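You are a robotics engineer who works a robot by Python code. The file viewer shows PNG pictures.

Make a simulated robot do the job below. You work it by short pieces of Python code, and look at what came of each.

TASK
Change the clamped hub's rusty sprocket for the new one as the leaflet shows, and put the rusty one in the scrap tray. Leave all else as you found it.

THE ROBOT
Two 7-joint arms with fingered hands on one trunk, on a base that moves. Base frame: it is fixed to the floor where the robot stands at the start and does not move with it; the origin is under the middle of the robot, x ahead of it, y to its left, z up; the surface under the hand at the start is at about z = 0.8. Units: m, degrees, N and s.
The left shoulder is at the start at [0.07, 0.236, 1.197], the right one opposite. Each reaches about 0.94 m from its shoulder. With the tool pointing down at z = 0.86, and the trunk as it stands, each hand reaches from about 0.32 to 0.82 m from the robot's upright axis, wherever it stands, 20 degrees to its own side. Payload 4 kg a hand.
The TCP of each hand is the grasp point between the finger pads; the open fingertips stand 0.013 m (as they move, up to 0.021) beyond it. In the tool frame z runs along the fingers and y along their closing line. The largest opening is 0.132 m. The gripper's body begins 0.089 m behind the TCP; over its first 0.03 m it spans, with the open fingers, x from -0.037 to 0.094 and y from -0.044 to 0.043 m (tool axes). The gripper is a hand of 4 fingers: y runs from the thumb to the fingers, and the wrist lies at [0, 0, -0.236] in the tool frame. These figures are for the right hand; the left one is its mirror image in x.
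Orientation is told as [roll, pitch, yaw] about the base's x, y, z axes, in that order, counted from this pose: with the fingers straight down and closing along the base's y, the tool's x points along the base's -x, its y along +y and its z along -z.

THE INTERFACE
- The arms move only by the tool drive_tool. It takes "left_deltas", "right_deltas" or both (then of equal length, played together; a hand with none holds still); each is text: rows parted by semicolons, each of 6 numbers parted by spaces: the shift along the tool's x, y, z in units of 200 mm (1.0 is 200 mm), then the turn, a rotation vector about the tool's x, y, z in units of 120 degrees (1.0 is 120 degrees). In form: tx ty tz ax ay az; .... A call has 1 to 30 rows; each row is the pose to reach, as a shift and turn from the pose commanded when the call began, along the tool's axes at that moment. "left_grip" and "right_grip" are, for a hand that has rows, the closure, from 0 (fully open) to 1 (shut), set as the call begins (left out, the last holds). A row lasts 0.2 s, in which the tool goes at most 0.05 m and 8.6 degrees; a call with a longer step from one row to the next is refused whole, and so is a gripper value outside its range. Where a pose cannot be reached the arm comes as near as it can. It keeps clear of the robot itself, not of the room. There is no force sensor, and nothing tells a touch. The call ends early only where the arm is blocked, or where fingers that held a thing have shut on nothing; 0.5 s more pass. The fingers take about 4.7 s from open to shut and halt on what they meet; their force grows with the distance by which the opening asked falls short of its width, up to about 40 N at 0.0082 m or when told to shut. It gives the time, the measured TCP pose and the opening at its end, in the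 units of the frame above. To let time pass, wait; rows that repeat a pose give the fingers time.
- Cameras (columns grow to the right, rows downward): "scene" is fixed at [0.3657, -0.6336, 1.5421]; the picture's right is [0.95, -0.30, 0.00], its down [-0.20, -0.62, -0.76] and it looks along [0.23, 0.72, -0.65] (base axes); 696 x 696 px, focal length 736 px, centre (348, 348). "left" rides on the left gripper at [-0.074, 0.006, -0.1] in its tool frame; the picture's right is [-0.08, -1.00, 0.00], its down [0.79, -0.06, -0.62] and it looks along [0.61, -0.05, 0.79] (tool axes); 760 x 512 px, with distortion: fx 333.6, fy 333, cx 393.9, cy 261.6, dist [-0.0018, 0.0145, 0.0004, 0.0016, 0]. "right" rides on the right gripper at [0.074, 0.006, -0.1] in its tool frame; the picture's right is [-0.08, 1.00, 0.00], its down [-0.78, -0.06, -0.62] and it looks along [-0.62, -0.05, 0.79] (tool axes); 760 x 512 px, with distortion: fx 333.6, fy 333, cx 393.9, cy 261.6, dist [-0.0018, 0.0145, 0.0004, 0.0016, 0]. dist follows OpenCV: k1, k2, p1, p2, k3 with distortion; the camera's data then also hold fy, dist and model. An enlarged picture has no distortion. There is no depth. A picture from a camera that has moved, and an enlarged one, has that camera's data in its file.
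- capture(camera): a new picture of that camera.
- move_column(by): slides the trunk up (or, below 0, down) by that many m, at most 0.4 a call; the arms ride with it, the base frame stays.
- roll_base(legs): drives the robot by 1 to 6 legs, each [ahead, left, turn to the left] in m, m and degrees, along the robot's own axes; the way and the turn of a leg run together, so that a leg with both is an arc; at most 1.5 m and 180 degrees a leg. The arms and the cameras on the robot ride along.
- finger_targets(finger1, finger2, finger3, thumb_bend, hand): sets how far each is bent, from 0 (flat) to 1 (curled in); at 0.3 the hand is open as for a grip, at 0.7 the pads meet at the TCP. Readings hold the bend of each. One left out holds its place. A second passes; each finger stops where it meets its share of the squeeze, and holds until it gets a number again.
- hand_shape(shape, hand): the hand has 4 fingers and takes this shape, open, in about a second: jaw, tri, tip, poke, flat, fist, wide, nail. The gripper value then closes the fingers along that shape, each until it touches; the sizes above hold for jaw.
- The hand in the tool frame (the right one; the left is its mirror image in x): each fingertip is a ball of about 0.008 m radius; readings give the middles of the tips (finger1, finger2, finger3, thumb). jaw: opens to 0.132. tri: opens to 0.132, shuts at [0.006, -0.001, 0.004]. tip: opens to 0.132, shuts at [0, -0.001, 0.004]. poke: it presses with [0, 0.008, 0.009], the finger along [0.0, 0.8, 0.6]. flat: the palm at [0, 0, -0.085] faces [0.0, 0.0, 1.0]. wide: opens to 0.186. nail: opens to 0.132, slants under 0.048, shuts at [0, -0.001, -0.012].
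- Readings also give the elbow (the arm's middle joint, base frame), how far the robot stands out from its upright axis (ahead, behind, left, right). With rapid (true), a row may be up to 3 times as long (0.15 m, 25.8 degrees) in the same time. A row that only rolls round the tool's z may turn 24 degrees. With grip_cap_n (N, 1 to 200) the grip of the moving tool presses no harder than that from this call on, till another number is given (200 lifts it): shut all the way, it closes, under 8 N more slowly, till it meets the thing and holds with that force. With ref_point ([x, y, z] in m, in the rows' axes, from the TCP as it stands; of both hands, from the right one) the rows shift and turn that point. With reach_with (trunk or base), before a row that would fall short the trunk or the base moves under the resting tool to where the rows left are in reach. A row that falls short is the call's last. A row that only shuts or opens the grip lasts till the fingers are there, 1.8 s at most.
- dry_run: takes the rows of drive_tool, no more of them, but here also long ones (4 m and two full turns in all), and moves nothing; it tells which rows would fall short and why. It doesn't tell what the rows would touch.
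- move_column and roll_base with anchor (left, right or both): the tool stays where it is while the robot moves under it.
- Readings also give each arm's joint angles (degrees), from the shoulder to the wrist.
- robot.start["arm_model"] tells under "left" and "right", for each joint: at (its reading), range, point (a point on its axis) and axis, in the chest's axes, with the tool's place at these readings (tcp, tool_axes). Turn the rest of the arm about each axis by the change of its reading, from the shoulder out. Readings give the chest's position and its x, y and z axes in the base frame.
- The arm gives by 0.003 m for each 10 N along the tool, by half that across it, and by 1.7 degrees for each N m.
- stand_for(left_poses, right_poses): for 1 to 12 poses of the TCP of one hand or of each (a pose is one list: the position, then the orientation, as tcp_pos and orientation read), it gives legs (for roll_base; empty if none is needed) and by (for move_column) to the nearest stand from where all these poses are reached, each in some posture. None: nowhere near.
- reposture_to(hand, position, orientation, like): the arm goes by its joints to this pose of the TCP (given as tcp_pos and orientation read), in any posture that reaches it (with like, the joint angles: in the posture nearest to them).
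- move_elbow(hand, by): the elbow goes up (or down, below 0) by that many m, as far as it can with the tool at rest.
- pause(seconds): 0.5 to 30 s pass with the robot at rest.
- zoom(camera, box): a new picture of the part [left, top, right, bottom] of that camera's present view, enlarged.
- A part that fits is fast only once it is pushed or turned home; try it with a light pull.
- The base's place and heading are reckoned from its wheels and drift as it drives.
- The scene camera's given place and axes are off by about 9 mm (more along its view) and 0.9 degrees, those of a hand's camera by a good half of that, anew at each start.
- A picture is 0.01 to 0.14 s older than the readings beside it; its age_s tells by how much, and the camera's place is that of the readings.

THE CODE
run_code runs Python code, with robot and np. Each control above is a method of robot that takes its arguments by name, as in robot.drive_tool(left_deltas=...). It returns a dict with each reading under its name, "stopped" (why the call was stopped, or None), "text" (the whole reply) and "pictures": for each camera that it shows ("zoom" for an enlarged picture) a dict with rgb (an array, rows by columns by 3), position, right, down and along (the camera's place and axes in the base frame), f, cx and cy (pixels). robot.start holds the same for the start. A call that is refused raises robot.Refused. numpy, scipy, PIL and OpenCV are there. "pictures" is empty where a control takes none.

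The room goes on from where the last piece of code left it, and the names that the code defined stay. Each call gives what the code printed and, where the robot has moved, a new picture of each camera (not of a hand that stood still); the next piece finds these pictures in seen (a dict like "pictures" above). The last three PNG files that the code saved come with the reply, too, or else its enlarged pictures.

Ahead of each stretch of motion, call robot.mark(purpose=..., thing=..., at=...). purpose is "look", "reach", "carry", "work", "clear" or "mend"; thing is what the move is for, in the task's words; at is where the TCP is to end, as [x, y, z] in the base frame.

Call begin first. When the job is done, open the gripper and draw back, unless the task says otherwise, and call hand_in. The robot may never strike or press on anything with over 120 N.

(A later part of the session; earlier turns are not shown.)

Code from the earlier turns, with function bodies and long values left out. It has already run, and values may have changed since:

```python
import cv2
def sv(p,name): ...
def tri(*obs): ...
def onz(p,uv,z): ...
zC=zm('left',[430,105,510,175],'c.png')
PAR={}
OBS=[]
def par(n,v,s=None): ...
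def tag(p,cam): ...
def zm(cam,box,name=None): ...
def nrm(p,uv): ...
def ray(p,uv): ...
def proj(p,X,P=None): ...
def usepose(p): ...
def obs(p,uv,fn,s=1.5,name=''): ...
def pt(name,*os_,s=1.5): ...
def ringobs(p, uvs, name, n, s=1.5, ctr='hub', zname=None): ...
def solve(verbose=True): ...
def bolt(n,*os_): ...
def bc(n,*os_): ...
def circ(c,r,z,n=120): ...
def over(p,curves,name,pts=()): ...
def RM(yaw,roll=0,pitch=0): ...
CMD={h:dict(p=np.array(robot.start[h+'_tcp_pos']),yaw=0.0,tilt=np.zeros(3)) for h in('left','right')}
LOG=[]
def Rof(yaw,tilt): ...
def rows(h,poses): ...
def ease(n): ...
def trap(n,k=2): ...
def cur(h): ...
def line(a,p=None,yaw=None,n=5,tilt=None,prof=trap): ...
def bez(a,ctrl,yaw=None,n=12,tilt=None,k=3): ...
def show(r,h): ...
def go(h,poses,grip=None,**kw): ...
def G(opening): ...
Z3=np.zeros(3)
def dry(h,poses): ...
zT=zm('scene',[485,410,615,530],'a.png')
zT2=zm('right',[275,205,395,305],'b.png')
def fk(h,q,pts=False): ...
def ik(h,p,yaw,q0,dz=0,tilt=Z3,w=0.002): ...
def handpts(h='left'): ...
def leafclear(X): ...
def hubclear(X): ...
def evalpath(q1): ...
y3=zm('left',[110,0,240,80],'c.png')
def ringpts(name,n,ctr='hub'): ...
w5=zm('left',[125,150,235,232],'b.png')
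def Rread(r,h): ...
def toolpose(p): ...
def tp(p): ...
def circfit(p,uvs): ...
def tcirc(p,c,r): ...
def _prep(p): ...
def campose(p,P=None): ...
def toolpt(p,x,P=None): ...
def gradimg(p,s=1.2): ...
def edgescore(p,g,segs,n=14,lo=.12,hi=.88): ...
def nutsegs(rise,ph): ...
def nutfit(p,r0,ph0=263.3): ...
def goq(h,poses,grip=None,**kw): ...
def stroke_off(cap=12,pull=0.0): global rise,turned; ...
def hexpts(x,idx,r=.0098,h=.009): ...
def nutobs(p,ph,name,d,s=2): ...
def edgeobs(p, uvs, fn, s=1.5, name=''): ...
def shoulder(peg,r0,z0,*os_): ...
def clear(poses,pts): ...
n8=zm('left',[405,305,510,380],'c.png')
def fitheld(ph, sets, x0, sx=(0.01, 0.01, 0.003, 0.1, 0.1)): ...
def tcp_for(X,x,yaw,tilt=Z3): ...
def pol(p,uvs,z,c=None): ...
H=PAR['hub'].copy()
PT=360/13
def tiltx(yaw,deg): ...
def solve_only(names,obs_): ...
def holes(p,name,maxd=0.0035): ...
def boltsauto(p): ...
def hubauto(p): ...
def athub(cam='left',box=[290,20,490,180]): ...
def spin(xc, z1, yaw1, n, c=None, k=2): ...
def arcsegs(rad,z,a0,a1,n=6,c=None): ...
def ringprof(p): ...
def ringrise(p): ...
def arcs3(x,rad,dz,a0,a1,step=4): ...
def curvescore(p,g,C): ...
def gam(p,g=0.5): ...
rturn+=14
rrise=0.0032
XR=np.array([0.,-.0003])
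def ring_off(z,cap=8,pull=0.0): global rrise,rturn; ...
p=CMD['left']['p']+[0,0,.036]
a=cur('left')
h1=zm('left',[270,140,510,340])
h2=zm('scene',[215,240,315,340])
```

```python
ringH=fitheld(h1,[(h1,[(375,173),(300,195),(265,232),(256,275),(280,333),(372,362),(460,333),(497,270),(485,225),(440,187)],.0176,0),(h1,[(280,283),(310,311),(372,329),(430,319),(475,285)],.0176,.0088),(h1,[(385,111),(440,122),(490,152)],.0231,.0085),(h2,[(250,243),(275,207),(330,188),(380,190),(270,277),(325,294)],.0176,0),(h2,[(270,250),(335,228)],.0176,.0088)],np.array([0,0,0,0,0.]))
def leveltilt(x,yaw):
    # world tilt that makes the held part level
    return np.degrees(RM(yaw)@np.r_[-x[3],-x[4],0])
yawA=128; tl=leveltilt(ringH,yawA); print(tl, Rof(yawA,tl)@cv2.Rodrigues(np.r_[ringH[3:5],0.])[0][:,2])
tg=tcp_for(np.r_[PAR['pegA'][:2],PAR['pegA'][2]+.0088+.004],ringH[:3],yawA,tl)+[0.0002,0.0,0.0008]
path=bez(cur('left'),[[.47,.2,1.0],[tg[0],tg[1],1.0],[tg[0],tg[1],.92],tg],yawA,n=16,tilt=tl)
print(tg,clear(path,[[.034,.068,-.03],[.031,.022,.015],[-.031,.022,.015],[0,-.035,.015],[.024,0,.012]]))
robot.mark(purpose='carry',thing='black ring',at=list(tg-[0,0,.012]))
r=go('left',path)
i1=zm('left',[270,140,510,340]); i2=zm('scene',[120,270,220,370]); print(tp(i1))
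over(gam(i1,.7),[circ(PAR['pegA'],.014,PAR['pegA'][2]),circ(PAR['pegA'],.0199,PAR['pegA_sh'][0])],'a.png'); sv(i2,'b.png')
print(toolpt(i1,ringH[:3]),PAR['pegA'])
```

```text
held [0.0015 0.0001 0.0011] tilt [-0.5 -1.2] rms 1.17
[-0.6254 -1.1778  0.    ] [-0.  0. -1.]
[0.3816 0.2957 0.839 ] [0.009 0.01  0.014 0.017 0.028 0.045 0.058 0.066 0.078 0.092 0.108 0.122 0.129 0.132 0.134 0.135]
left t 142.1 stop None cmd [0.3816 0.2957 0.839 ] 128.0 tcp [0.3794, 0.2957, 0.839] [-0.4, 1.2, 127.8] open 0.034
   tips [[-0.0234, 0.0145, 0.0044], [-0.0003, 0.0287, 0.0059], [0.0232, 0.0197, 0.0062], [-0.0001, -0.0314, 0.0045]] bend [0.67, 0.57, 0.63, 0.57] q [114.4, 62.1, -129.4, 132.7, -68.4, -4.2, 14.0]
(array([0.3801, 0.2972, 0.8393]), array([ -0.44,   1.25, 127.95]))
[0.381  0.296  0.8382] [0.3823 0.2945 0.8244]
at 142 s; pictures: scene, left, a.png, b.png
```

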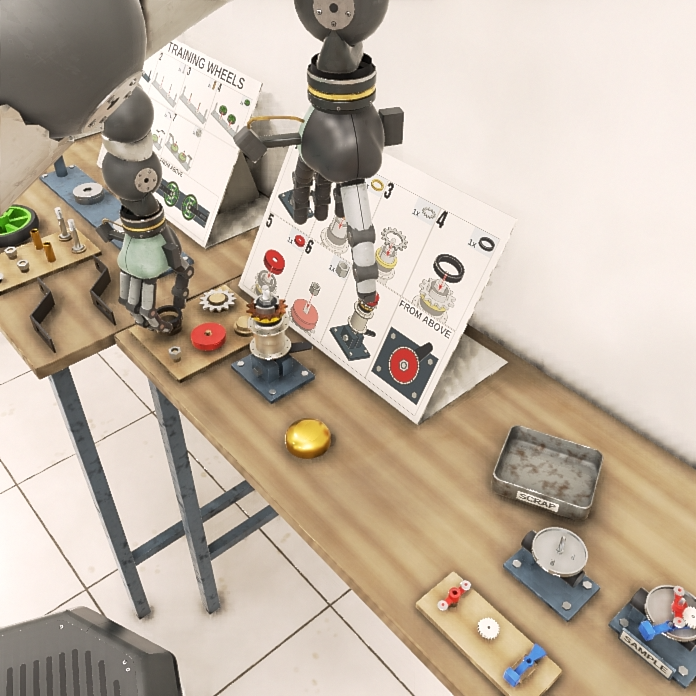

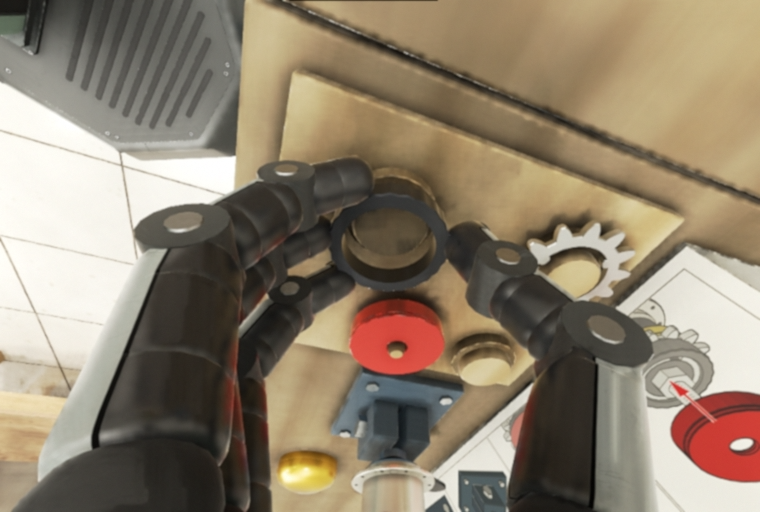

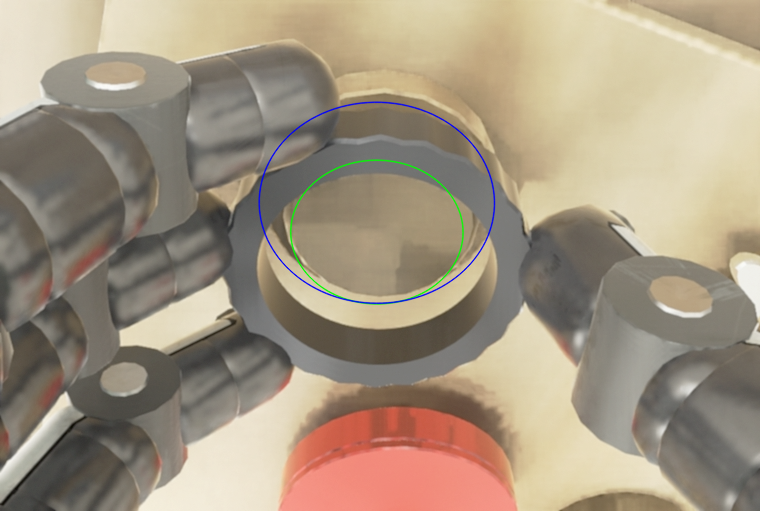

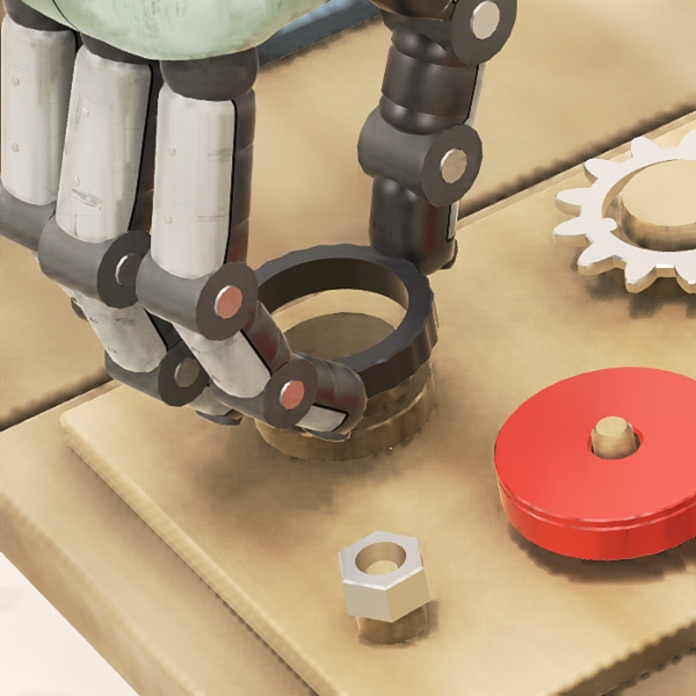

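```python
RINGPEG=CMD['left']['p']+[.0007,-.0002,-.0122]
r=go('left',line(cur('left'),RINGPEG,n=5))
i3=zm('left',[270,140,510,340]); sv(gam(i3,.7),'a.png'); print(tp(i3))
j1=zm('scene',[235,280,300,345],'b.png'); j2=zm('right',[590,0,720,88],'c.png')
k=len(OBS)
par('newS',[.4653,.3293]); par('newT',[.029,.8205,0.0])
T1=[(351,80),(438,85),(509,134),(542,208),(534,298),(486,376),(416,427),(333,441),(258,419),(203,361),(186,283),(206,194),(267,120)]
a_,r_=pol(zC,T1,.8205,PAR['newS']); print(a_%PT,r_)
PAR['newT'][2]=np.radians(np.median(a_%PT))
ringobs(zC,T1,'newT',13,3,'newS')
ringobs(w5,[(330,63),(448,104),(549,183),(609,280),(607,372),(557,433),(477,458),(381,445),(277,396),(186,308),(144,215),(157,127),(226,71)],'newT',13,3,'newS')
ringobs(n8,[(425,87),(553,112),(634,173),(650,250),(610,330),(518,394),(406,425),(284,423),(183,385),(122,322),(117,243),(176,165),(288,107)],'newT',13,3,'newS'); pt('pegS',(n8,(388,294)),s=3); bc('c3',(n8,(586,421)))
par('newI',[.0176])
edgeobs(n8,[(400,161),(330,168),(260,203),(222,255),(240,330),(290,360),(520,295),(545,240),(520,195)],lambda P:np.r_[P['newS'],P['newT'][1],P['newI']],2,'newI')
edgeobs(zC,[(375,156),(310,175),(255,270),(275,335),(320,369),(400,366),(450,325),(473,260),(435,175)],lambda P:np.r_[P['newS'],P['newT'][1],P['newI']],2,'newI')
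edgeobs(w5,[(330,147),(270,160),(243,190),(400,161),(500,245),(524,310),(505,355),(400,388),(320,358),(265,300)],lambda P:np.r_[P['newS'],P['newT'][1],P['newI']],2,'newI')
solve_only(['newS','newT','newI',n8['pid']],OBS[k:]); zt=PAR['newT'][1]
print('teeth',np.sort((np.degrees(PAR['newT'][2])+PT*np.arange(13))%360).round(1))
print('lugs',pol(zC,[(342,372),(342,364),(356,360),(370,364),(370,373),(283,204),(289,214),(283,231),(272,237),(455,194),(448,205),(455,221),(466,224)],zt,PAR['newS']))
print(pol(n8,[(222,265),(237,265),(243,278),(241,290),(226,294),(446,166),(441,178),(468,187),(486,179)],zt,PAR['newS']))
print(pol(y3,[(426,214),(420,197),(432,188),(455,191),(466,206)],zt,PAR['newS']))
print(pol(w5,[(240,216),(251,217),(259,232),(257,249),(243,250),(436,179),(431,191),(452,210),(470,211),(436,388),(435,375),(462,372),(473,382)],zt,PAR['newS']))
for a,b in (((150,118),(601,262)),((622,252),(393,484)),((555,547),(134,342)),((52,385),(326,96))): print('tray',tri((zT,a),(zT2,b)))
```

```text
left t 143.3 stop None cmd [0.3823 0.2955 0.8268] 128.0 tcp [0.3793, 0.2963, 0.8294] [-0.4, 1.3, 128.1] open 0.0338
   tips [[-0.0234, 0.0145, 0.0044], [0.0003, 0.028, 0.0044], [0.0232, 0.0197, 0.0062], [-0.0001, -0.0314, 0.0045]] bend [0.67, 0.58, 0.63, 0.57] q [109.5, 62.9, -126.0, 131.7, -69.1, -6.3, 13.0]
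(array([0.3799, 0.2956, 0.8277]), array([ -0.37,   1.32, 128.04]))
[16.3    17.0923 16.1846 16.7769 15.4692 14.8615 15.5538 15.6462 16.0385 15.3308 16.1231 15.5154 15.5077] [0.0296 0.0292 0.0289 0.0289 0.029  0.0291 0.0295 0.0292 0.0292 0.0292 0.029  0.0295 0.0296]
newS [0.4653 0.3293] +- [0.0001 0.0001]
newT [0.0292 0.8206 0.2757] +- [0.0001 0.0001 0.0029]
newI [0.0178] +- [0.0001]
pose_left_ [ 0.0003 -0.0004 -0.0008  0.0002  0.0007 -0.0006] +- [0.0024 0.0025 0.0035 0.0006 0.0005 0.0006]
[('newT:left', 0.6), ('newT:left', 1.0), ('newT:left', 0.6), ('pegS:left', 0.8), ('c3:left', 1.0), ('newI:left', 1.9), ('newI:left', 1.1), ('newI:left', 1.2)]
teeth [ 15.8  43.5  71.2  98.9 126.6 154.3 182.  209.6 237.3 265.  292.7 320.4 348.1]
lugs (array([179.9, 178.8, 187.1, 195.7, 195.4,  59.1,  61.3,  71.2,  76.5, 316.8, 314.3, 303.5, 299.1]), array([0.0172, 0.0159, 0.0151, 0.0161, 0.0176, 0.0177, 0.0159, 0.0152, 0.0164, 0.0175, 0.0157, 0.0156, 0.017 ]))
(array([299. , 298.8, 307.2, 314.8, 315.8, 195.3, 194.3, 181.8, 178.9]), array([0.0174, 0.0158, 0.015 , 0.0154, 0.0171, 0.0174, 0.0156, 0.0154, 0.0174]))
(array([178.6, 178.5, 185. , 194. , 195. ]), array([0.0176, 0.016 , 0.0152, 0.016 , 0.0176]))
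(array([ 59.7,  57.9,  64.7,  74.9,  76.7, 315. , 314.3, 302.8, 298. , 179.8, 182.4, 196.5, 197.8]), array([0.0174, 0.0161, 0.015 , 0.0155, 0.0174, 0.018 , 0.0159, 0.0155, 0.0173, 0.0176, 0.0156, 0.016 , 0.0178]))
tray (array([ 0.7825, -0.0725,  0.8269]), [0.0004, 0.0004])
tray (array([ 0.8662, -0.1483,  0.8294]), [0.0003, 0.0003])
tray (array([ 0.8044, -0.217 ,  0.8276]), [0.0012, 0.0012])
tray (array([ 0.7205, -0.1412,  0.8283]), [0.0002, 0.0002])
at 143 s; pictures: scene, left, a.png, b.png, c.png
```

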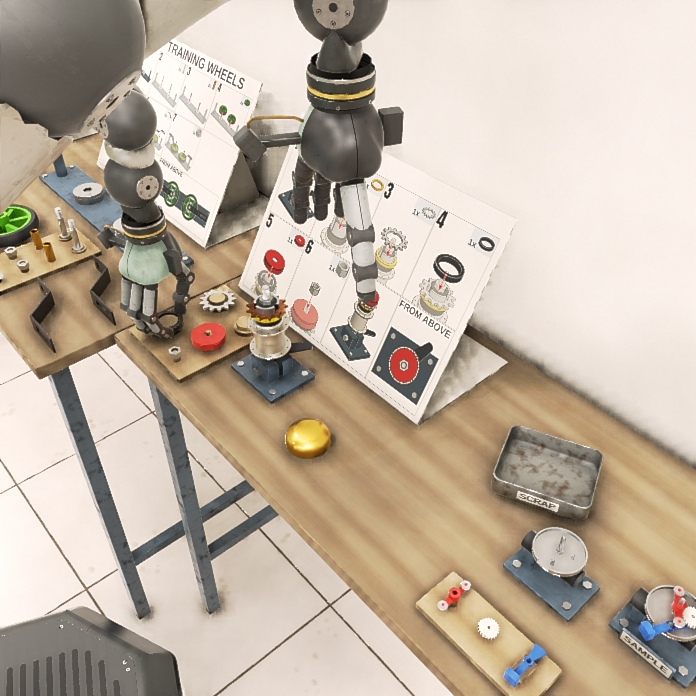

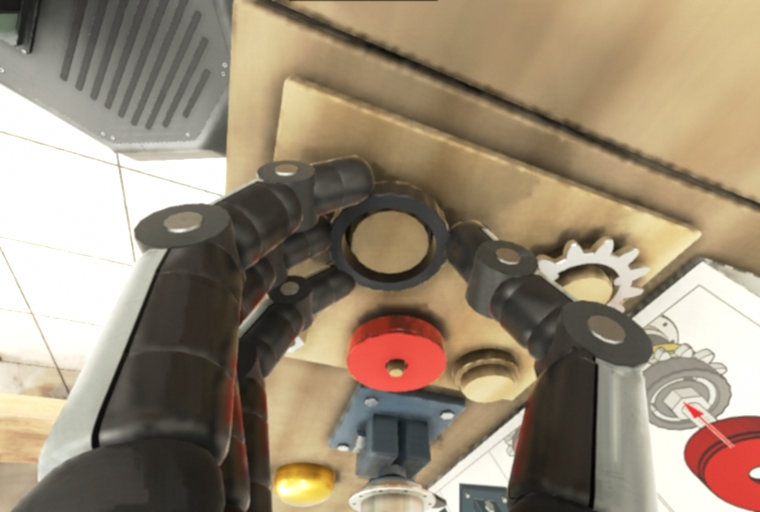

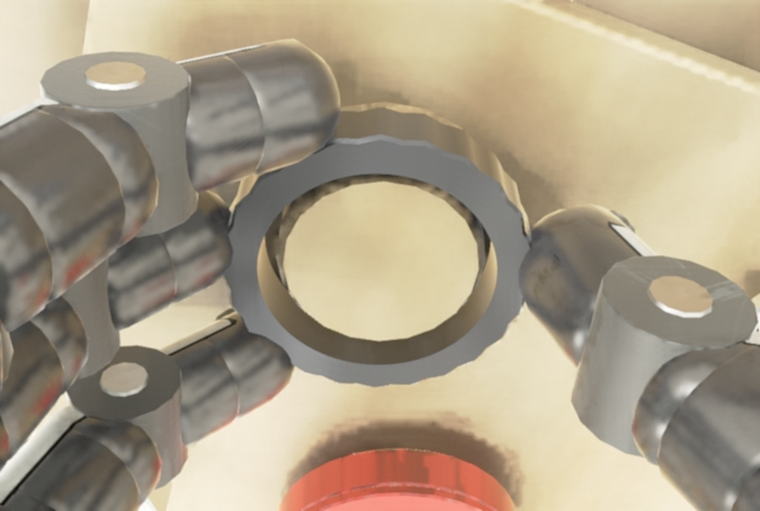

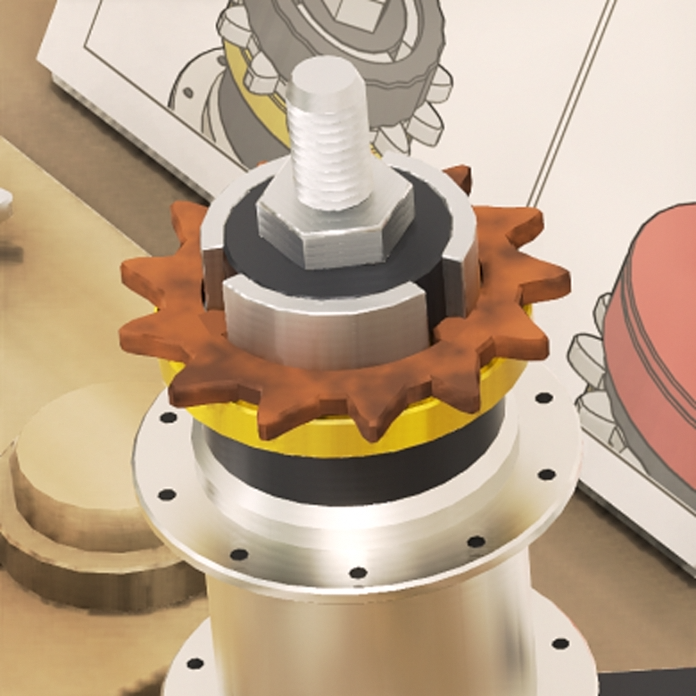

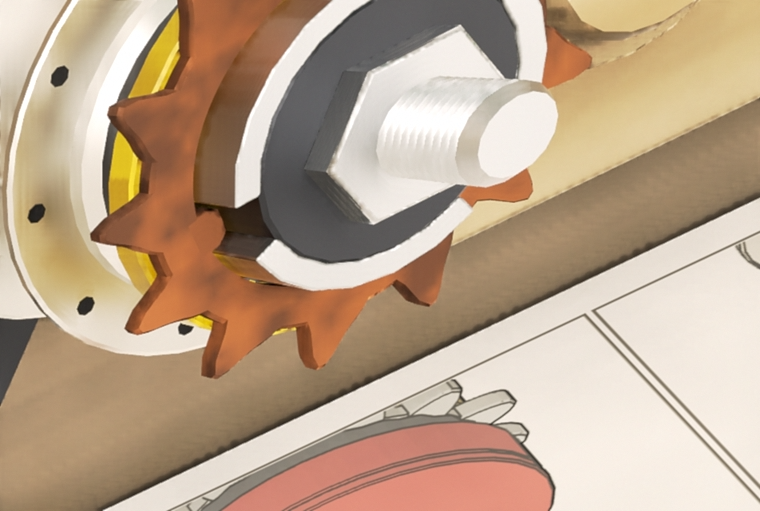

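```python
a_,r_=pol(j1,[(373,431),(266,430),(171,393),(121,335),(123,265),(175,203),(476,402),(547,342),(570,273),(541,209),(468,166)],.9253); print(a_%PT,r_)
rph=np.median(a_%PT); gaps=(rph+PT/2+PT*np.arange(13))%360; print(np.sort(gaps).round(1))
TRAY=np.array([.7934,-.1448]); 
qr=np.array(r['right_joint angles'])
for t in (8,10,12,14,16,18):
    tl=-t*np.array([-np.sin(np.radians(7)),np.cos(np.radians(7)),0])
    print(t,ik('right',[.787,-.145,.822],48,qr,0,tl))
for t in (12,15,18,21):
    tl=-t*np.array([-np.sin(np.radians(7)),np.cos(np.radians(7)),0]); print(t,end=' ')
    dry('right',[([.512,.154,1.0],36,Z3),([.512,.154,.928],36,Z3),([.512,.154,.98],36,Z3),([.62,-.05,.98],42,tl/2),([.775,-.145,.9],48,tl),([.787,-.145,.822],48,tl)])
print(robot.dry_run(left_deltas=rows('left',[([.4,.31,.87],110,Z3),([.4653,.3293,.87],64,Z3),([.4653,.3293,.8235],64,Z3)]),right_deltas=rows('right',[([.53,.1,1.05],20,Z3),([.512,.154,1.0],36,Z3),([.512,.154,.928],36,Z3)]))['text'])
print(np.mean([l[2]['right_tcp_pos'] for l in LOG],axis=0),np.mean([l[2]['right_orientation'] for l in LOG],axis=0))
```

```text
[14.2692 16.5615 16.3538 16.8462 15.5385 14.6308 12.6769 13.2846 14.1923 14.9    14.4077] [0.0303 0.0304 0.0297 0.0291 0.0286 0.0285 0.0302 0.0291 0.0288 0.0289 0.0287]
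[  0.8  28.5  56.2  83.9 111.6 139.2 166.9 194.6 222.3 250.  277.7 305.4 333.1]
8 (array([  88.,   -6., -147.,   19.,  -49.,   46.,    1.]), 0.0126, array([ 0.41, -0.18,  1.16]))
10 (array([  88.,   -6., -147.,   18.,  -48.,   45.,    2.]), 0.0075, array([ 0.41, -0.18,  1.16]))
12 (array([  88.,   -6., -147.,   18.,  -47.,   44.,    2.]), 0.0024, array([ 0.41, -0.18,  1.16]))
14 (array([  89.,   -4., -141.,   22.,  -49.,   37.,    0.]), 0.0001, array([ 0.41, -0.19,  1.17]))
16 (array([  89.,   -2., -127.,   24.,  -55.,   26.,   -9.]), 0.0001, array([ 0.42, -0.2 ,  1.17]))
18 (array([  87.,    3., -111.,   27.,  -60.,   11.,  -17.]), 0.0, array([ 0.42, -0.22,  1.17]))
12 right hand would fall short: row 6 (row 6: joint 3 at its end (1 is at the shoulder); short by 0.008 m and 0.0 degrees; another posture of the arm reaches the last pose; with reach_with the robot looks for a place from which the rows are in reach)
15 every row is in reach
18 every row is in reach
21 every row is in reach
every row is in reach
left fingertips at the last pose, as now bent (base frame): [[0.461, 0.357, 0.82], [0.438, 0.343, 0.819], [0.436, 0.319, 0.818], [0.491, 0.317, 0.82]]
right fingertips at the last pose, as now bent (base frame): [[0.449, 0.199, 0.923], [0.467, 0.213, 0.923], [0.486, 0.226, 0.923], [0.555, 0.092, 0.924]]
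[ 0.5588 -0.0327  1.1302] [-0.1022  0.2     0.1   ]
at 143 s; pictures: scene
```

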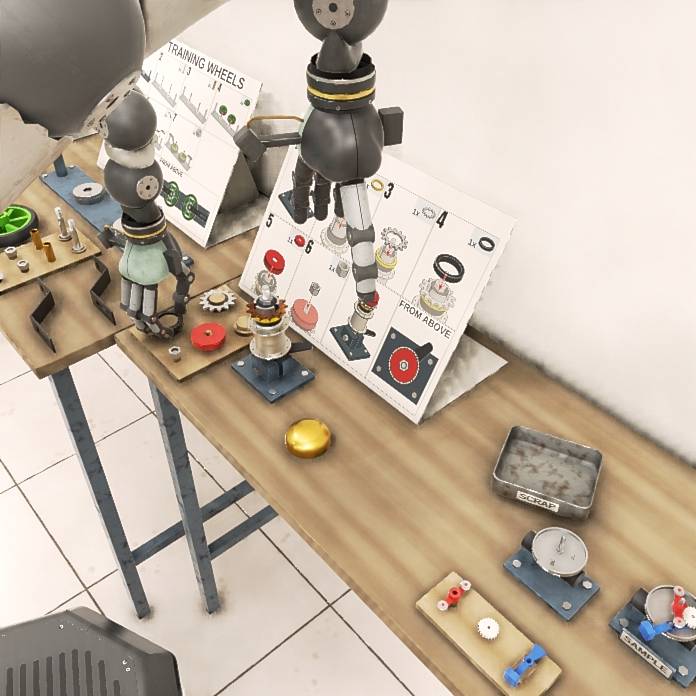

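```python
k=len(OBS); par('rustC',H.copy(),.0005); par('rustT',[.0292,.925,np.radians(rph)],[.0003,.01,.1])
ringobs(j1,[(373,431),(266,430),(171,393),(121,335),(123,265),(175,203),(476,402),(547,342),(570,273),(541,209),(468,166)],'rustT',13,3,'rustC')
ringobs(j2,[(114,110),(95,235),(134,331),(215,376),(318,365),(428,303),(530,197),(590,66)],'rustT',13,3,'rustC')
ringobs(j2,[(60,75),(37,213),(86,306)],'upf',10,1.2); obs(j2,(518,135),lambda P:np.r_[P['hub'],P['ztop']],2,'axle'); ringobs(j2,[(367,71),(462,23),(369,224),(324,170)],'lockT',6,2)
solve_only(['rustC','rustT',j2['pid']],OBS[k:]); print(np.degrees(PAR['rustT'][2]))
def go2(pl,pr,gl=None,gr=None,**kw):
    a=dict(left_deltas=rows('left',pl),right_deltas=rows('right',pr))
    if gl is not None: a['left_grip']=float(gl)
    if gr is not None: a['right_grip']=float(gr)
    r=robot.drive_tool(**a,**kw)
    for h,ps in(('left',pl),('right',pr)):
        p,y,t=ps[-1]; CMD[h]=dict(p=np.array(p,float),yaw=y,tilt=np.array(t,float)); show(r,h)
    if r['stopped']: print(r['text']); raise RuntimeError(r['stopped'])
    return r
robot.mark(purpose='clear',thing='black ring',at=list(RINGPEG))
r=go('left',[cur('left')],G(0.057))
CMD['right']['p']=np.array([.5588,-.0329,1.1305])
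yawU=(np.degrees(PAR['rustT'][2])+PT/2+PT*10)+90-360; print(yawU)
tr=np.r_[PAR['rustC'],PAR['rustT'][1]+.0030]
yawS=64.2; tlS=tiltx(yawS,-1.2); tn=np.r_[PAR['newS'],.8265]+[.001,0,0]
pl=bez(cur('left'),[[RINGPEG[0],RINGPEG[1],.87],[RINGPEG[0],RINGPEG[1],.89],[tn[0],tn[1],.89],[tn[0],tn[1],.87],tn],yawS,n=16,tilt=tlS)
pr=bez(cur('right'),[[.53,.10,1.11],[tr[0],tr[1],1.06],[tr[0],tr[1],1.0],tr],yawU,n=16,tilt=tiltx(yawU,-1.2))
print(clear(pr,[[0,-.045,.014],[0,.045,.014]]))
robot.mark(purpose='reach',thing='rusty sprocket (right hand), new sprocket (left hand)',at=list(tr))
r=go2(pl,pr,G(0.070),G(0.072))
k1=zm('right',[270,140,510,340],'a.png'); k2=zm('scene',[180,245,320,365],'b.png'); k3=zm('left',[270,140,510,340],'c.png'); print(tp(k1),tp(k3))
k4,k=athub('right')
```

```text
rustC [0.5117 0.1534] +- [0.0001 0.0003]
rustT [0.0289 0.9248 0.2525] +- [0.0001 0.0003 0.0041]
pose_right [-0.0027 -0.0006 -0.0016  0.0011 -0.0006  0.0006] +- [0.0023 0.0019 0.0033 0.0008 0.0007 0.0006]
[('rustT:scene', 0.8), ('rustT:right', 0.7), ('upf:right', 0.6), ('axle:right', 1.2), ('lockT:right', 1.2)]
14.46723183670088
left t 144.8 stop None cmd [0.3823 0.2955 0.8268] 128.0 tcp [0.3811, 0.2968, 0.8267] [-0.4, 1.3, 128.0] open 0.0581
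   tips [[-0.0236, 0.0364, 0.0049], [-0.0003, 0.0371, 0.0055], [0.0228, 0.0367, 0.0058], [0.0001, -0.0391, 0.004]] bend [0.53, 0.52, 0.53, 0.52] q [109.4, 62.7, -126.0, 131.5, -69.0, -6.4, 13.0]
35.23646260593165
[0.191 0.177 0.159 0.14  0.125 0.112 0.098 0.082 0.065 0.048 0.031 0.016 0.015 0.015 0.015 0.015]
left t 149.1 stop None cmd [0.4663 0.3293 0.8265] 64.2 tcp [0.4639, 0.3299, 0.8274] [1.3, 0.2, 64.4] open 0.0697
   tips [[-0.0227, 0.0431, 0.0048], [0.0003, 0.0433, 0.0058], [0.0232, 0.0411, 0.0061], [0.0002, -0.0439, 0.0034]] bend [0.49, 0.49, 0.49, 0.49] q [110.3, 55.4, -127.9, 112.0, -67.5, 3.5, -62.3]
right t 149.1 stop None cmd [0.5117 0.1534 0.9278] 35.2 tcp [0.511, 0.1518, 0.9282] [1.2, 0.0, 35.2] open 0.0718
   tips [[0.0228, 0.0434, 0.0057], [-0.0006, 0.0433, 0.0045], [-0.0224, 0.0444, 0.0045], [0.0006, -0.0455, 0.004]] bend [0.48, 0.48, 0.48, 0.48] q [117.5, -17.9, -121.8, 72.5, -56.2, 37.0, 59.3]
(array([0.5101, 0.153 , 0.9284]), array([ 1.34,  0.22, 35.37])) (array([0.4629, 0.3295, 0.8267]), array([ 1.22,  0.24, 64.32]))
upf 1 lof 4 bNL bNR 
pose_right [-0.0006 -0.0005  0.0002  0.0005 -0.0015  0.0004] +- [0.0018 0.0019 0.0031 0.0002 0.0002 0.0005]
[('upf:right', 0.0), ('lof:right', 0.2), ('bNL:right', 0.3), ('bNR:right', 0.1)]
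tcp-hub [-0.0012 -0.0021  0.9289] true-cmd [-0.0012 -0.0019  0.0011]
at 149 s; pictures: scene, right, left, a.png, b.png, c.png
```

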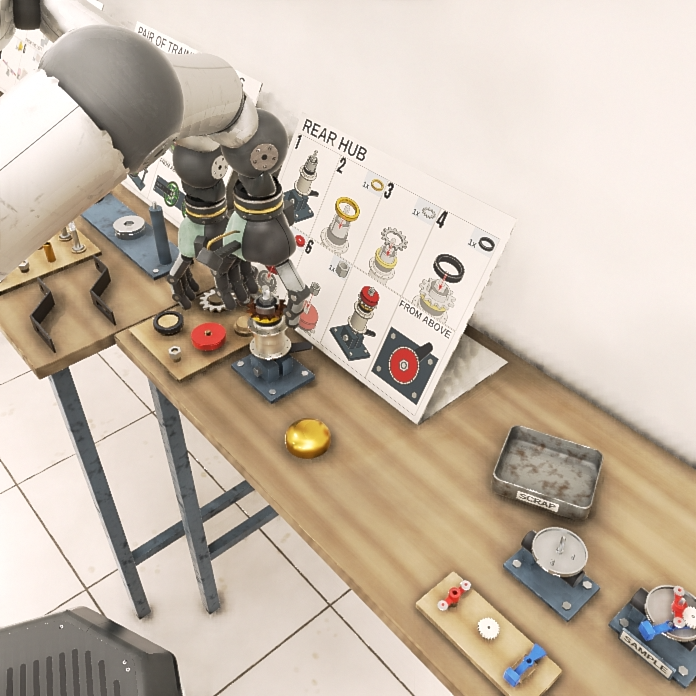

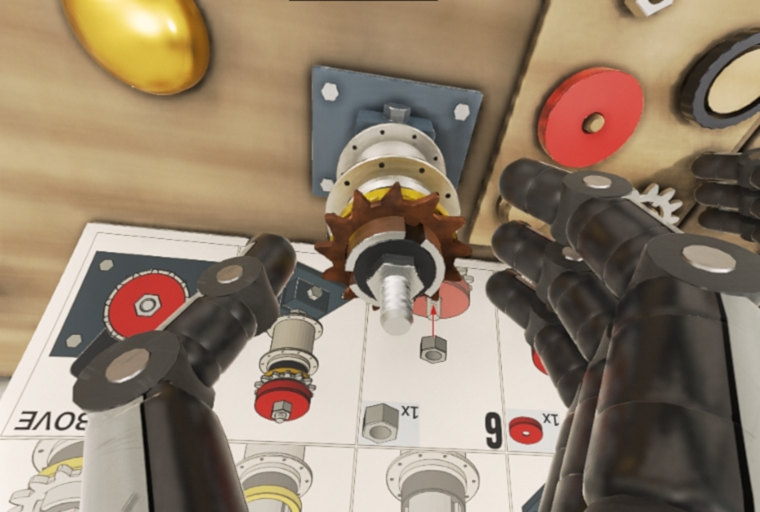

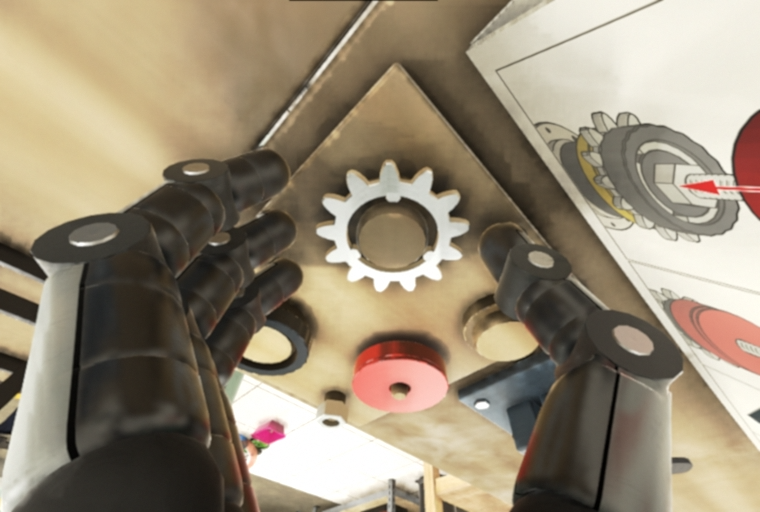

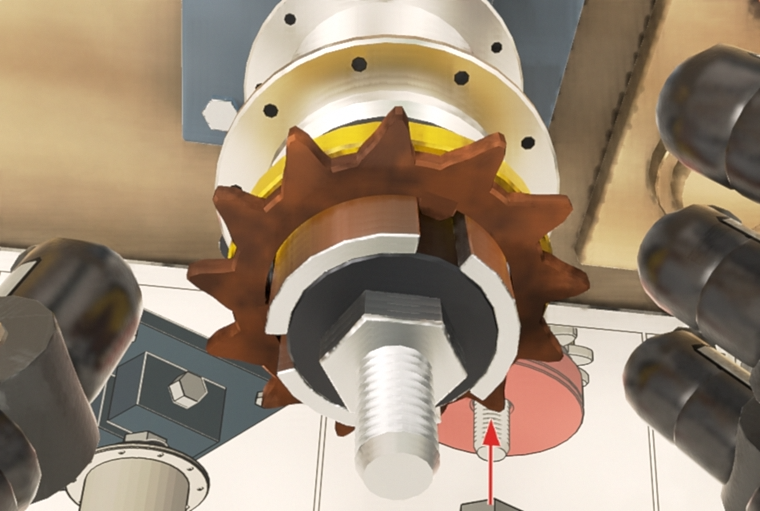

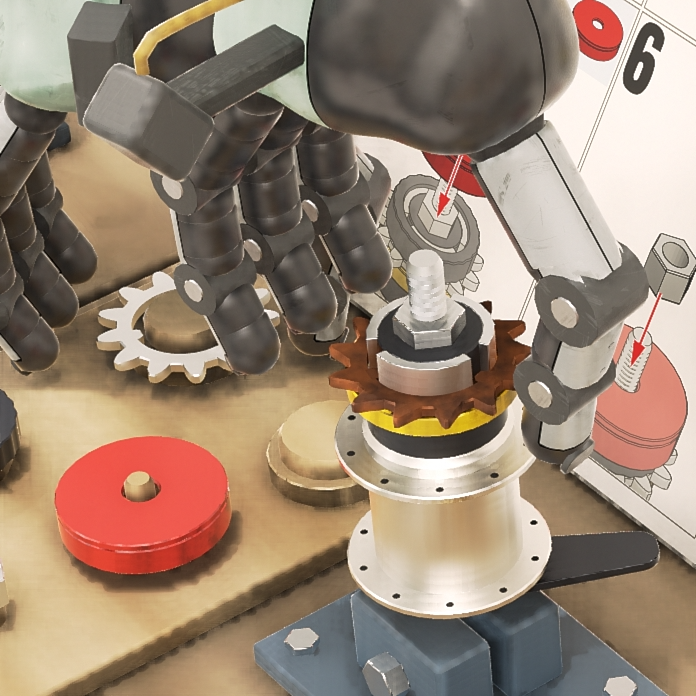

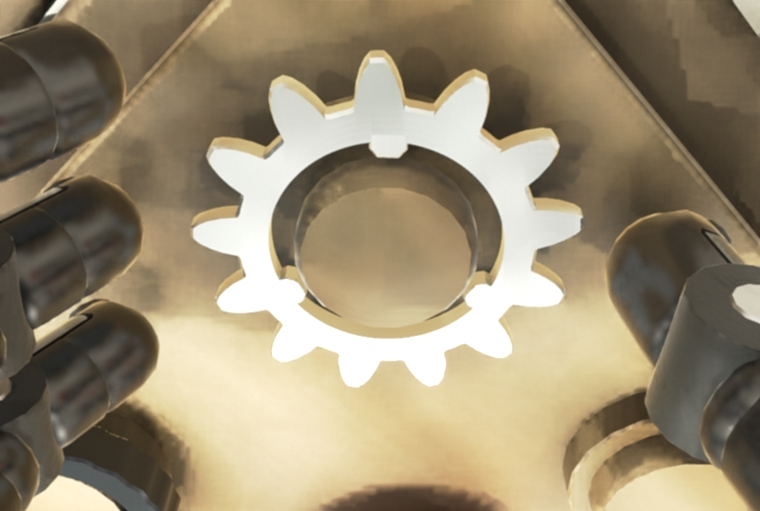

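```python
ringobs(k1,[(270,110),(359,64),(461,78),(528,143)],'upf',10,1.2); obs(k1,(398,476),lambda P:np.r_[P['hub'],P['ztop']],3,'axle'); ringobs(k1,[(365,314),(442,321),(467,375),(320,363)],'lockT',6,2)
k_=len(OBS)
ringobs(k3,[(377,61),(481,80),(553,141),(580,225),(562,297),(507,355),(432,385),(353,386),(277,358),(218,303),(193,233),(210,157),(276,88)],'newT',13,2,'newS')
k5=zm('left',[300,330,520,440],'a.png'); k6=zm('left',[340,40,460,120],'b.png'); _=zm('scene',[280,105,400,235],'c.png')
solve_only([k3['pid']],OBS[k_:]); print('left-new',toolpt(k3,[0,0,0])-np.r_[PAR['newS'],0])
TL=np.array([[-.023,.0428,.0052],[0,.0428,.0052],[.023,.0428,.0052],[0,-.0445,.0037]]); print(proj(k3,toolpt(k3,TL)).round(0))
TR=np.array([[.023,.0437,.0052],[0,.0437,.0052],[-.023,.0437,.0052],[0,-.0457,.0037]])
solve_only([k1['pid']],OBS[k:k_]); print(proj(k1,toolpt(k1,TR)).round(0),proj(k2,toolpt(k1,TR)).round(0)); print(toolpt(k1,[0,0,0])-np.r_[H,0])
print(proj(k5,np.array([PAR['pegC'],np.r_[PAR['bNL'],PAR['zbolt']]])),proj(k6,np.r_[PAR['c3'],PAR['zboard']]))
```

```text
pose_left_ [ 0.0001 -0.0002  0.0006  0.001  -0.0003 -0.0002] +- [0.0029 0.0029 0.0032 0.0001 0.0002 0.0003]
[('newT:left', 0.7)]
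left-new [-0.0013 -0.0002  0.8265]
[[ 67.  89.]
 [ 90. 235.]
 [109. 353.]
 [668. 277.]]
pose_right [-0.0014  0.     -0.0005  0.0004 -0.0015  0.001 ] +- [0.0014 0.0016 0.0027 0.0002 0.0001 0.0003]
[('upf:right', 0.5), ('lof:right', 0.2), ('bNL:right', 0.4), ('bNR:right', 0.3), ('upf:right', 0.3), ('axle:right', 0.4), ('lockT:right', 0.7)]
[[717. 116.]
 [691. 266.]
 [671. 385.]
 [ 70. 310.]] [[254. 344.]
 [311. 304.]
 [366. 265.]
 [559. 426.]]
[-0.0013 -0.0022  0.9294]
[[344.7444 290.2236]
 [628.3662 323.5273]] [[363.7723 171.2926]]
at 149 s; pictures: a.png, b.png, c.png
```

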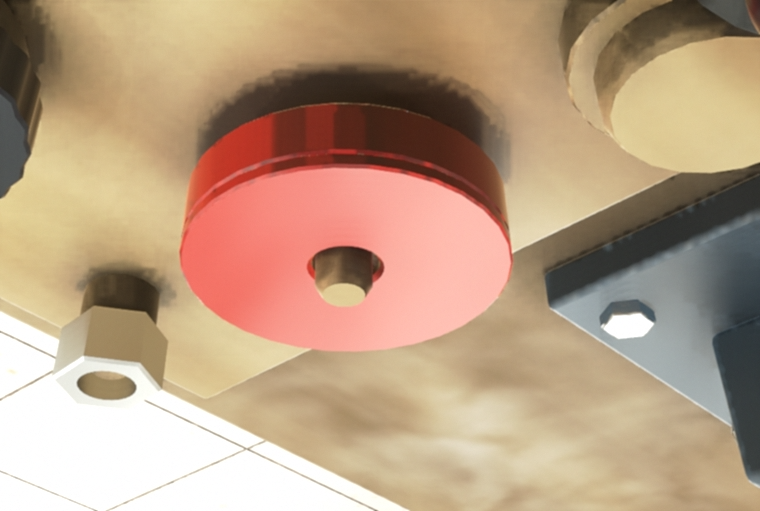

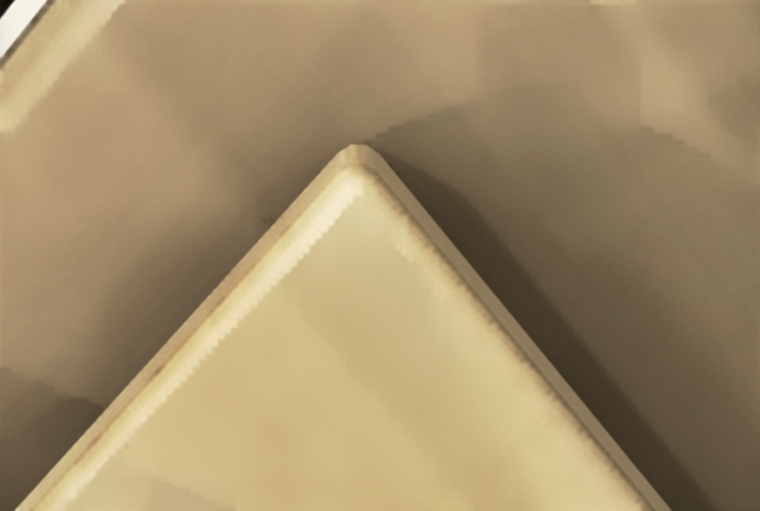

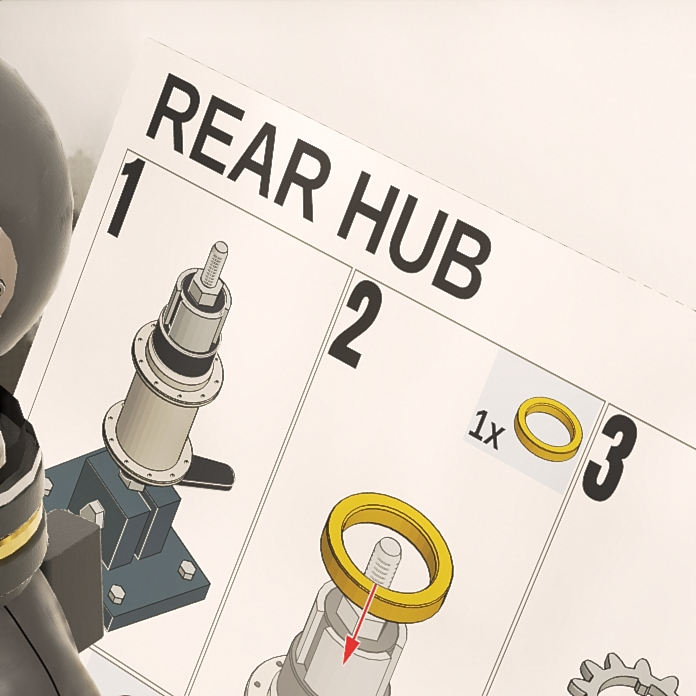

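```python
pl=line(cur('left'),CMD['left']['p']+[0,.0008,-.0035],n=3); pr=line(cur('right'),CMD['right']['p']+[.0003,.0028,-.0012],n=3)
robot.mark(purpose='reach',thing='rusty sprocket (right hand), new sprocket (left hand)',at=list(pr[-1][0]))
r=go2(pl,pr,G(0.064),G(0.064))
r=go2([cur('left')],[cur('right')],1.0,1.0,grip_cap_n=9)
l1=zm('right',[270,140,510,340],'a.png'); l2=zm('scene',[215,260,315,360],'b.png'); l3=zm('left',[270,140,510,340],'c.png'); print(tp(l1),tp(l3))
_=athub('right')
```

```text
left t 150.3 stop None cmd [0.4663 0.3301 0.823 ] 64.2 tcp [0.4644, 0.3313, 0.8244] [1.3, 0.2, 64.4] open 0.0637
   tips [[-0.0226, 0.0397, 0.0042], [0.0005, 0.0401, 0.0059], [0.0235, 0.0403, 0.0052], [-0.0008, -0.0403, 0.0041]] bend [0.51, 0.5, 0.51, 0.51] q [109.9, 55.5, -128.0, 112.0, -67.2, 3.2, -62.4]
right t 150.3 stop None cmd [0.512  0.1562 0.9266] 35.2 tcp [0.5113, 0.1537, 0.9272] [1.2, 0.0, 35.3] open 0.0638
   tips [[0.0235, 0.0395, 0.0049], [0.0, 0.0403, 0.0053], [-0.0231, 0.0397, 0.0046], [-0.0006, -0.0403, 0.0029]] bend [0.5, 0.5, 0.5, 0.51] q [117.4, -18.5, -122.0, 71.7, -56.2, 37.3, 59.2]
left t 152.4 stop None cmd [0.4663 0.3301 0.823 ] 64.2 tcp [0.4649, 0.3313, 0.8242] [1.3, 0.2, 64.4] open 0.0466
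   tips [[-0.0234, 0.0246, 0.0054], [-0.0008, 0.0327, 0.0056], [0.0224, 0.0246, 0.0056], [0.0002, -0.0376, 0.0036]] bend [0.6, 0.55, 0.6, 0.53] q [109.9, 55.4, -128.0, 111.8, -67.2, 3.2, -62.4]
right t 152.4 stop None cmd [0.512  0.1562 0.9266] 35.2 tcp [0.5115, 0.1534, 0.9271] [1.2, 0.0, 35.2] open 0.0467
   tips [[0.0224, 0.0244, 0.0045], [0.0001, 0.033, 0.0053], [-0.0229, 0.025, 0.0054], [0.0001, -0.0366, 0.0026]] bend [0.6, 0.55, 0.59, 0.53] q [117.3, -18.5, -122.0, 71.8, -56.2, 37.3, 59.2]
(array([0.5108, 0.1544, 0.9268]), array([ 1.22,  0.19, 35.33])) (array([0.4655, 0.3293, 0.823 ]), array([ 1.24,  0.32, 64.38]))
upf 1 lof 4 bNL bNR 
pose_right [ 0.0004  0.0009  0.0011  0.0002 -0.0004  0.0011] +- [0.0018 0.002  0.0031 0.0002 0.0002 0.0005]
[('upf:right', 0.2), ('lof:right', 0.3), ('bNL:right', 0.3), ('bNR:right', 0.1)]
tcp-hub [-0.0007  0.0004  0.9279] true-cmd [-0.001  -0.0022  0.0013]
at 152 s; pictures: scene, right, left, a.png, b.png, c.png
```

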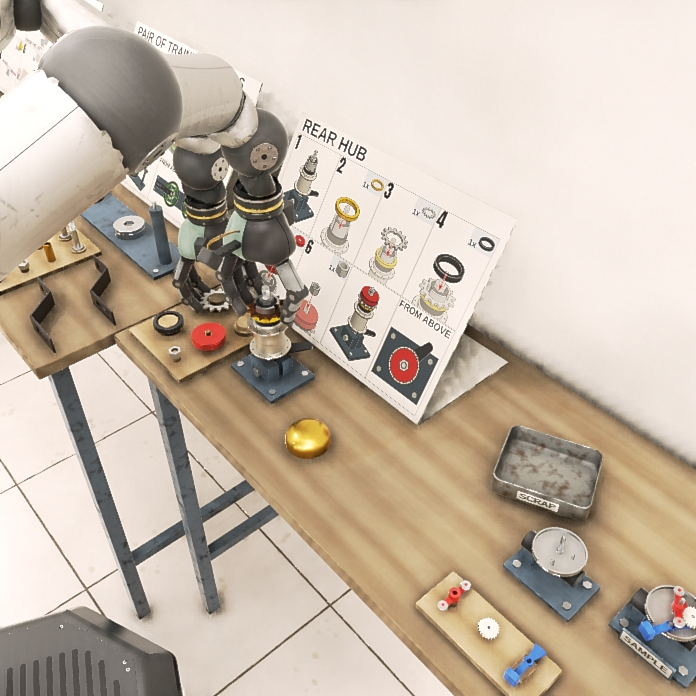

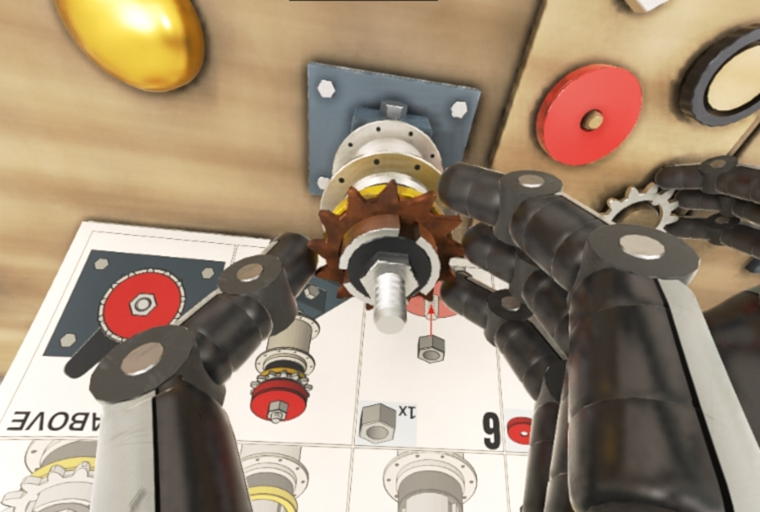

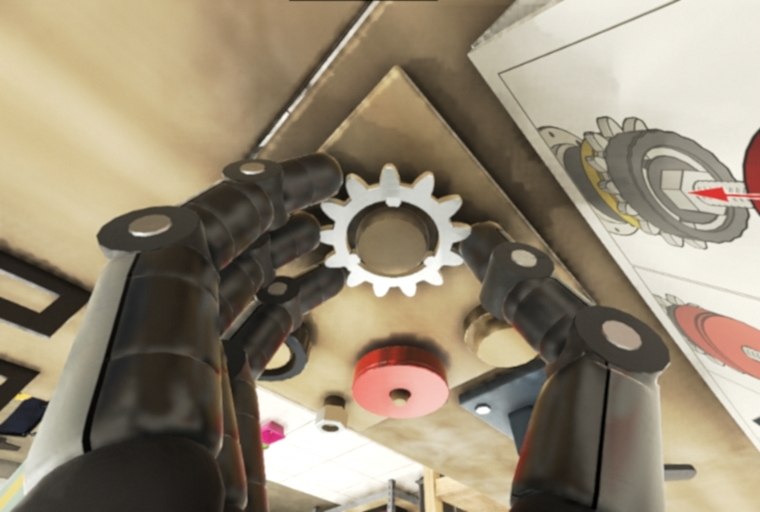

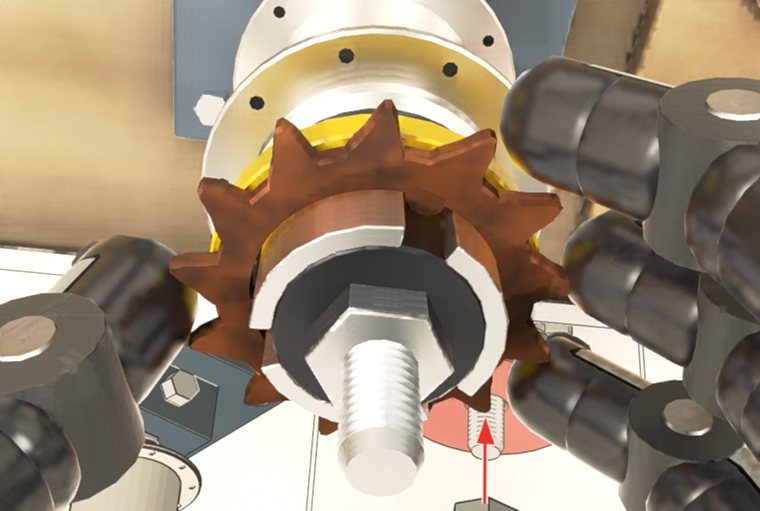

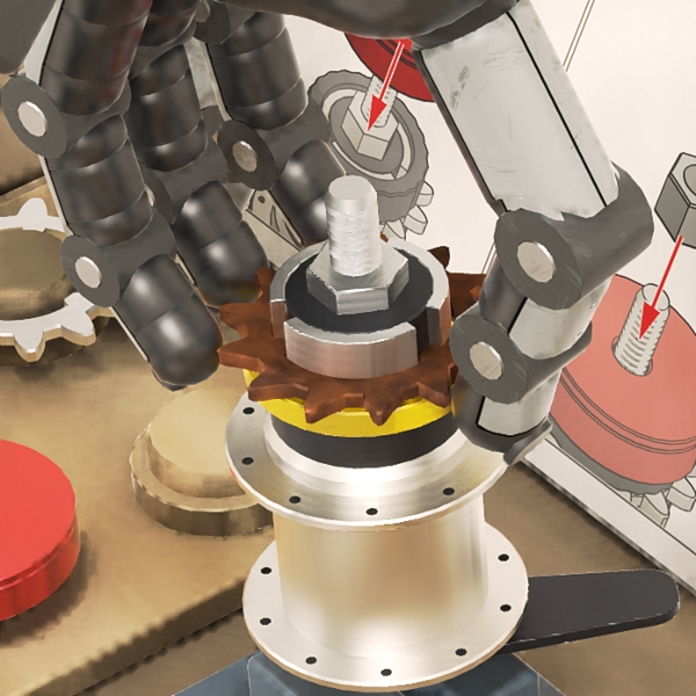

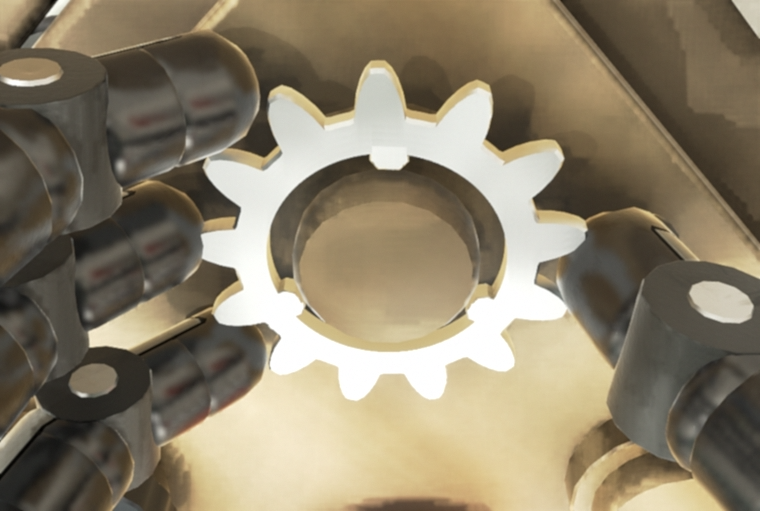

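```python
prof=np.array([.001,.003,.006,.009,.013,.019,.028,.039,.049,.056,.058])
a=cur('left'); b=cur('right')
pl=[(a[0]+[0,0,z*.7],a[1],a[2]) for z in prof]; pr=[(b[0]+[0,0,z],b[1],b[2]) for z in prof]
robot.mark(purpose='carry',thing='rusty sprocket (right hand), new sprocket (left hand)',at=list(pr[-1][0]))
r=go2(pl,pr)
m1=zm('right',[270,100,510,340],'a.png'); m2=zm('scene',[170,220,330,360],'b.png'); m3=zm('left',[270,140,510,340],'c.png'); print(tp(m1),tp(m3))
```

```text
left t 155.1 stop None cmd [0.4663 0.3301 0.8636] 64.2 tcp [0.4635, 0.3313, 0.8643] [1.3, 0.2, 64.4] open 0.0466
   tips [[-0.0234, 0.0246, 0.0054], [-0.0008, 0.0327, 0.0056], [0.0224, 0.0246, 0.0056], [0.0004, -0.0381, 0.0036]] bend [0.6, 0.55, 0.6, 0.53] q [115.2, 56.3, -127.2, 113.9, -71.2, 6.9, -61.5]
right t 155.1 stop None cmd [0.512  0.1562 0.9846] 35.2 tcp [0.5119, 0.1543, 0.9845] [1.2, 0.0, 35.2] open 0.0464
   tips [[0.0224, 0.0244, 0.0045], [0.0001, 0.033, 0.0053], [-0.0226, 0.0251, 0.0058], [0.0006, -0.0371, 0.0037]] bend [0.6, 0.55, 0.59, 0.53] q [123.0, -17.8, -119.4, 70.8, -59.6, 42.8, 57.2]
(array([0.5106, 0.1546, 0.986 ]), array([ 1.31,  0.25, 35.34])) (array([0.4641, 0.3304, 0.8626]), array([ 1.26,  0.29, 64.28]))
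at 155 s; pictures: scene, right, left, a.png, b.png, c.png
```

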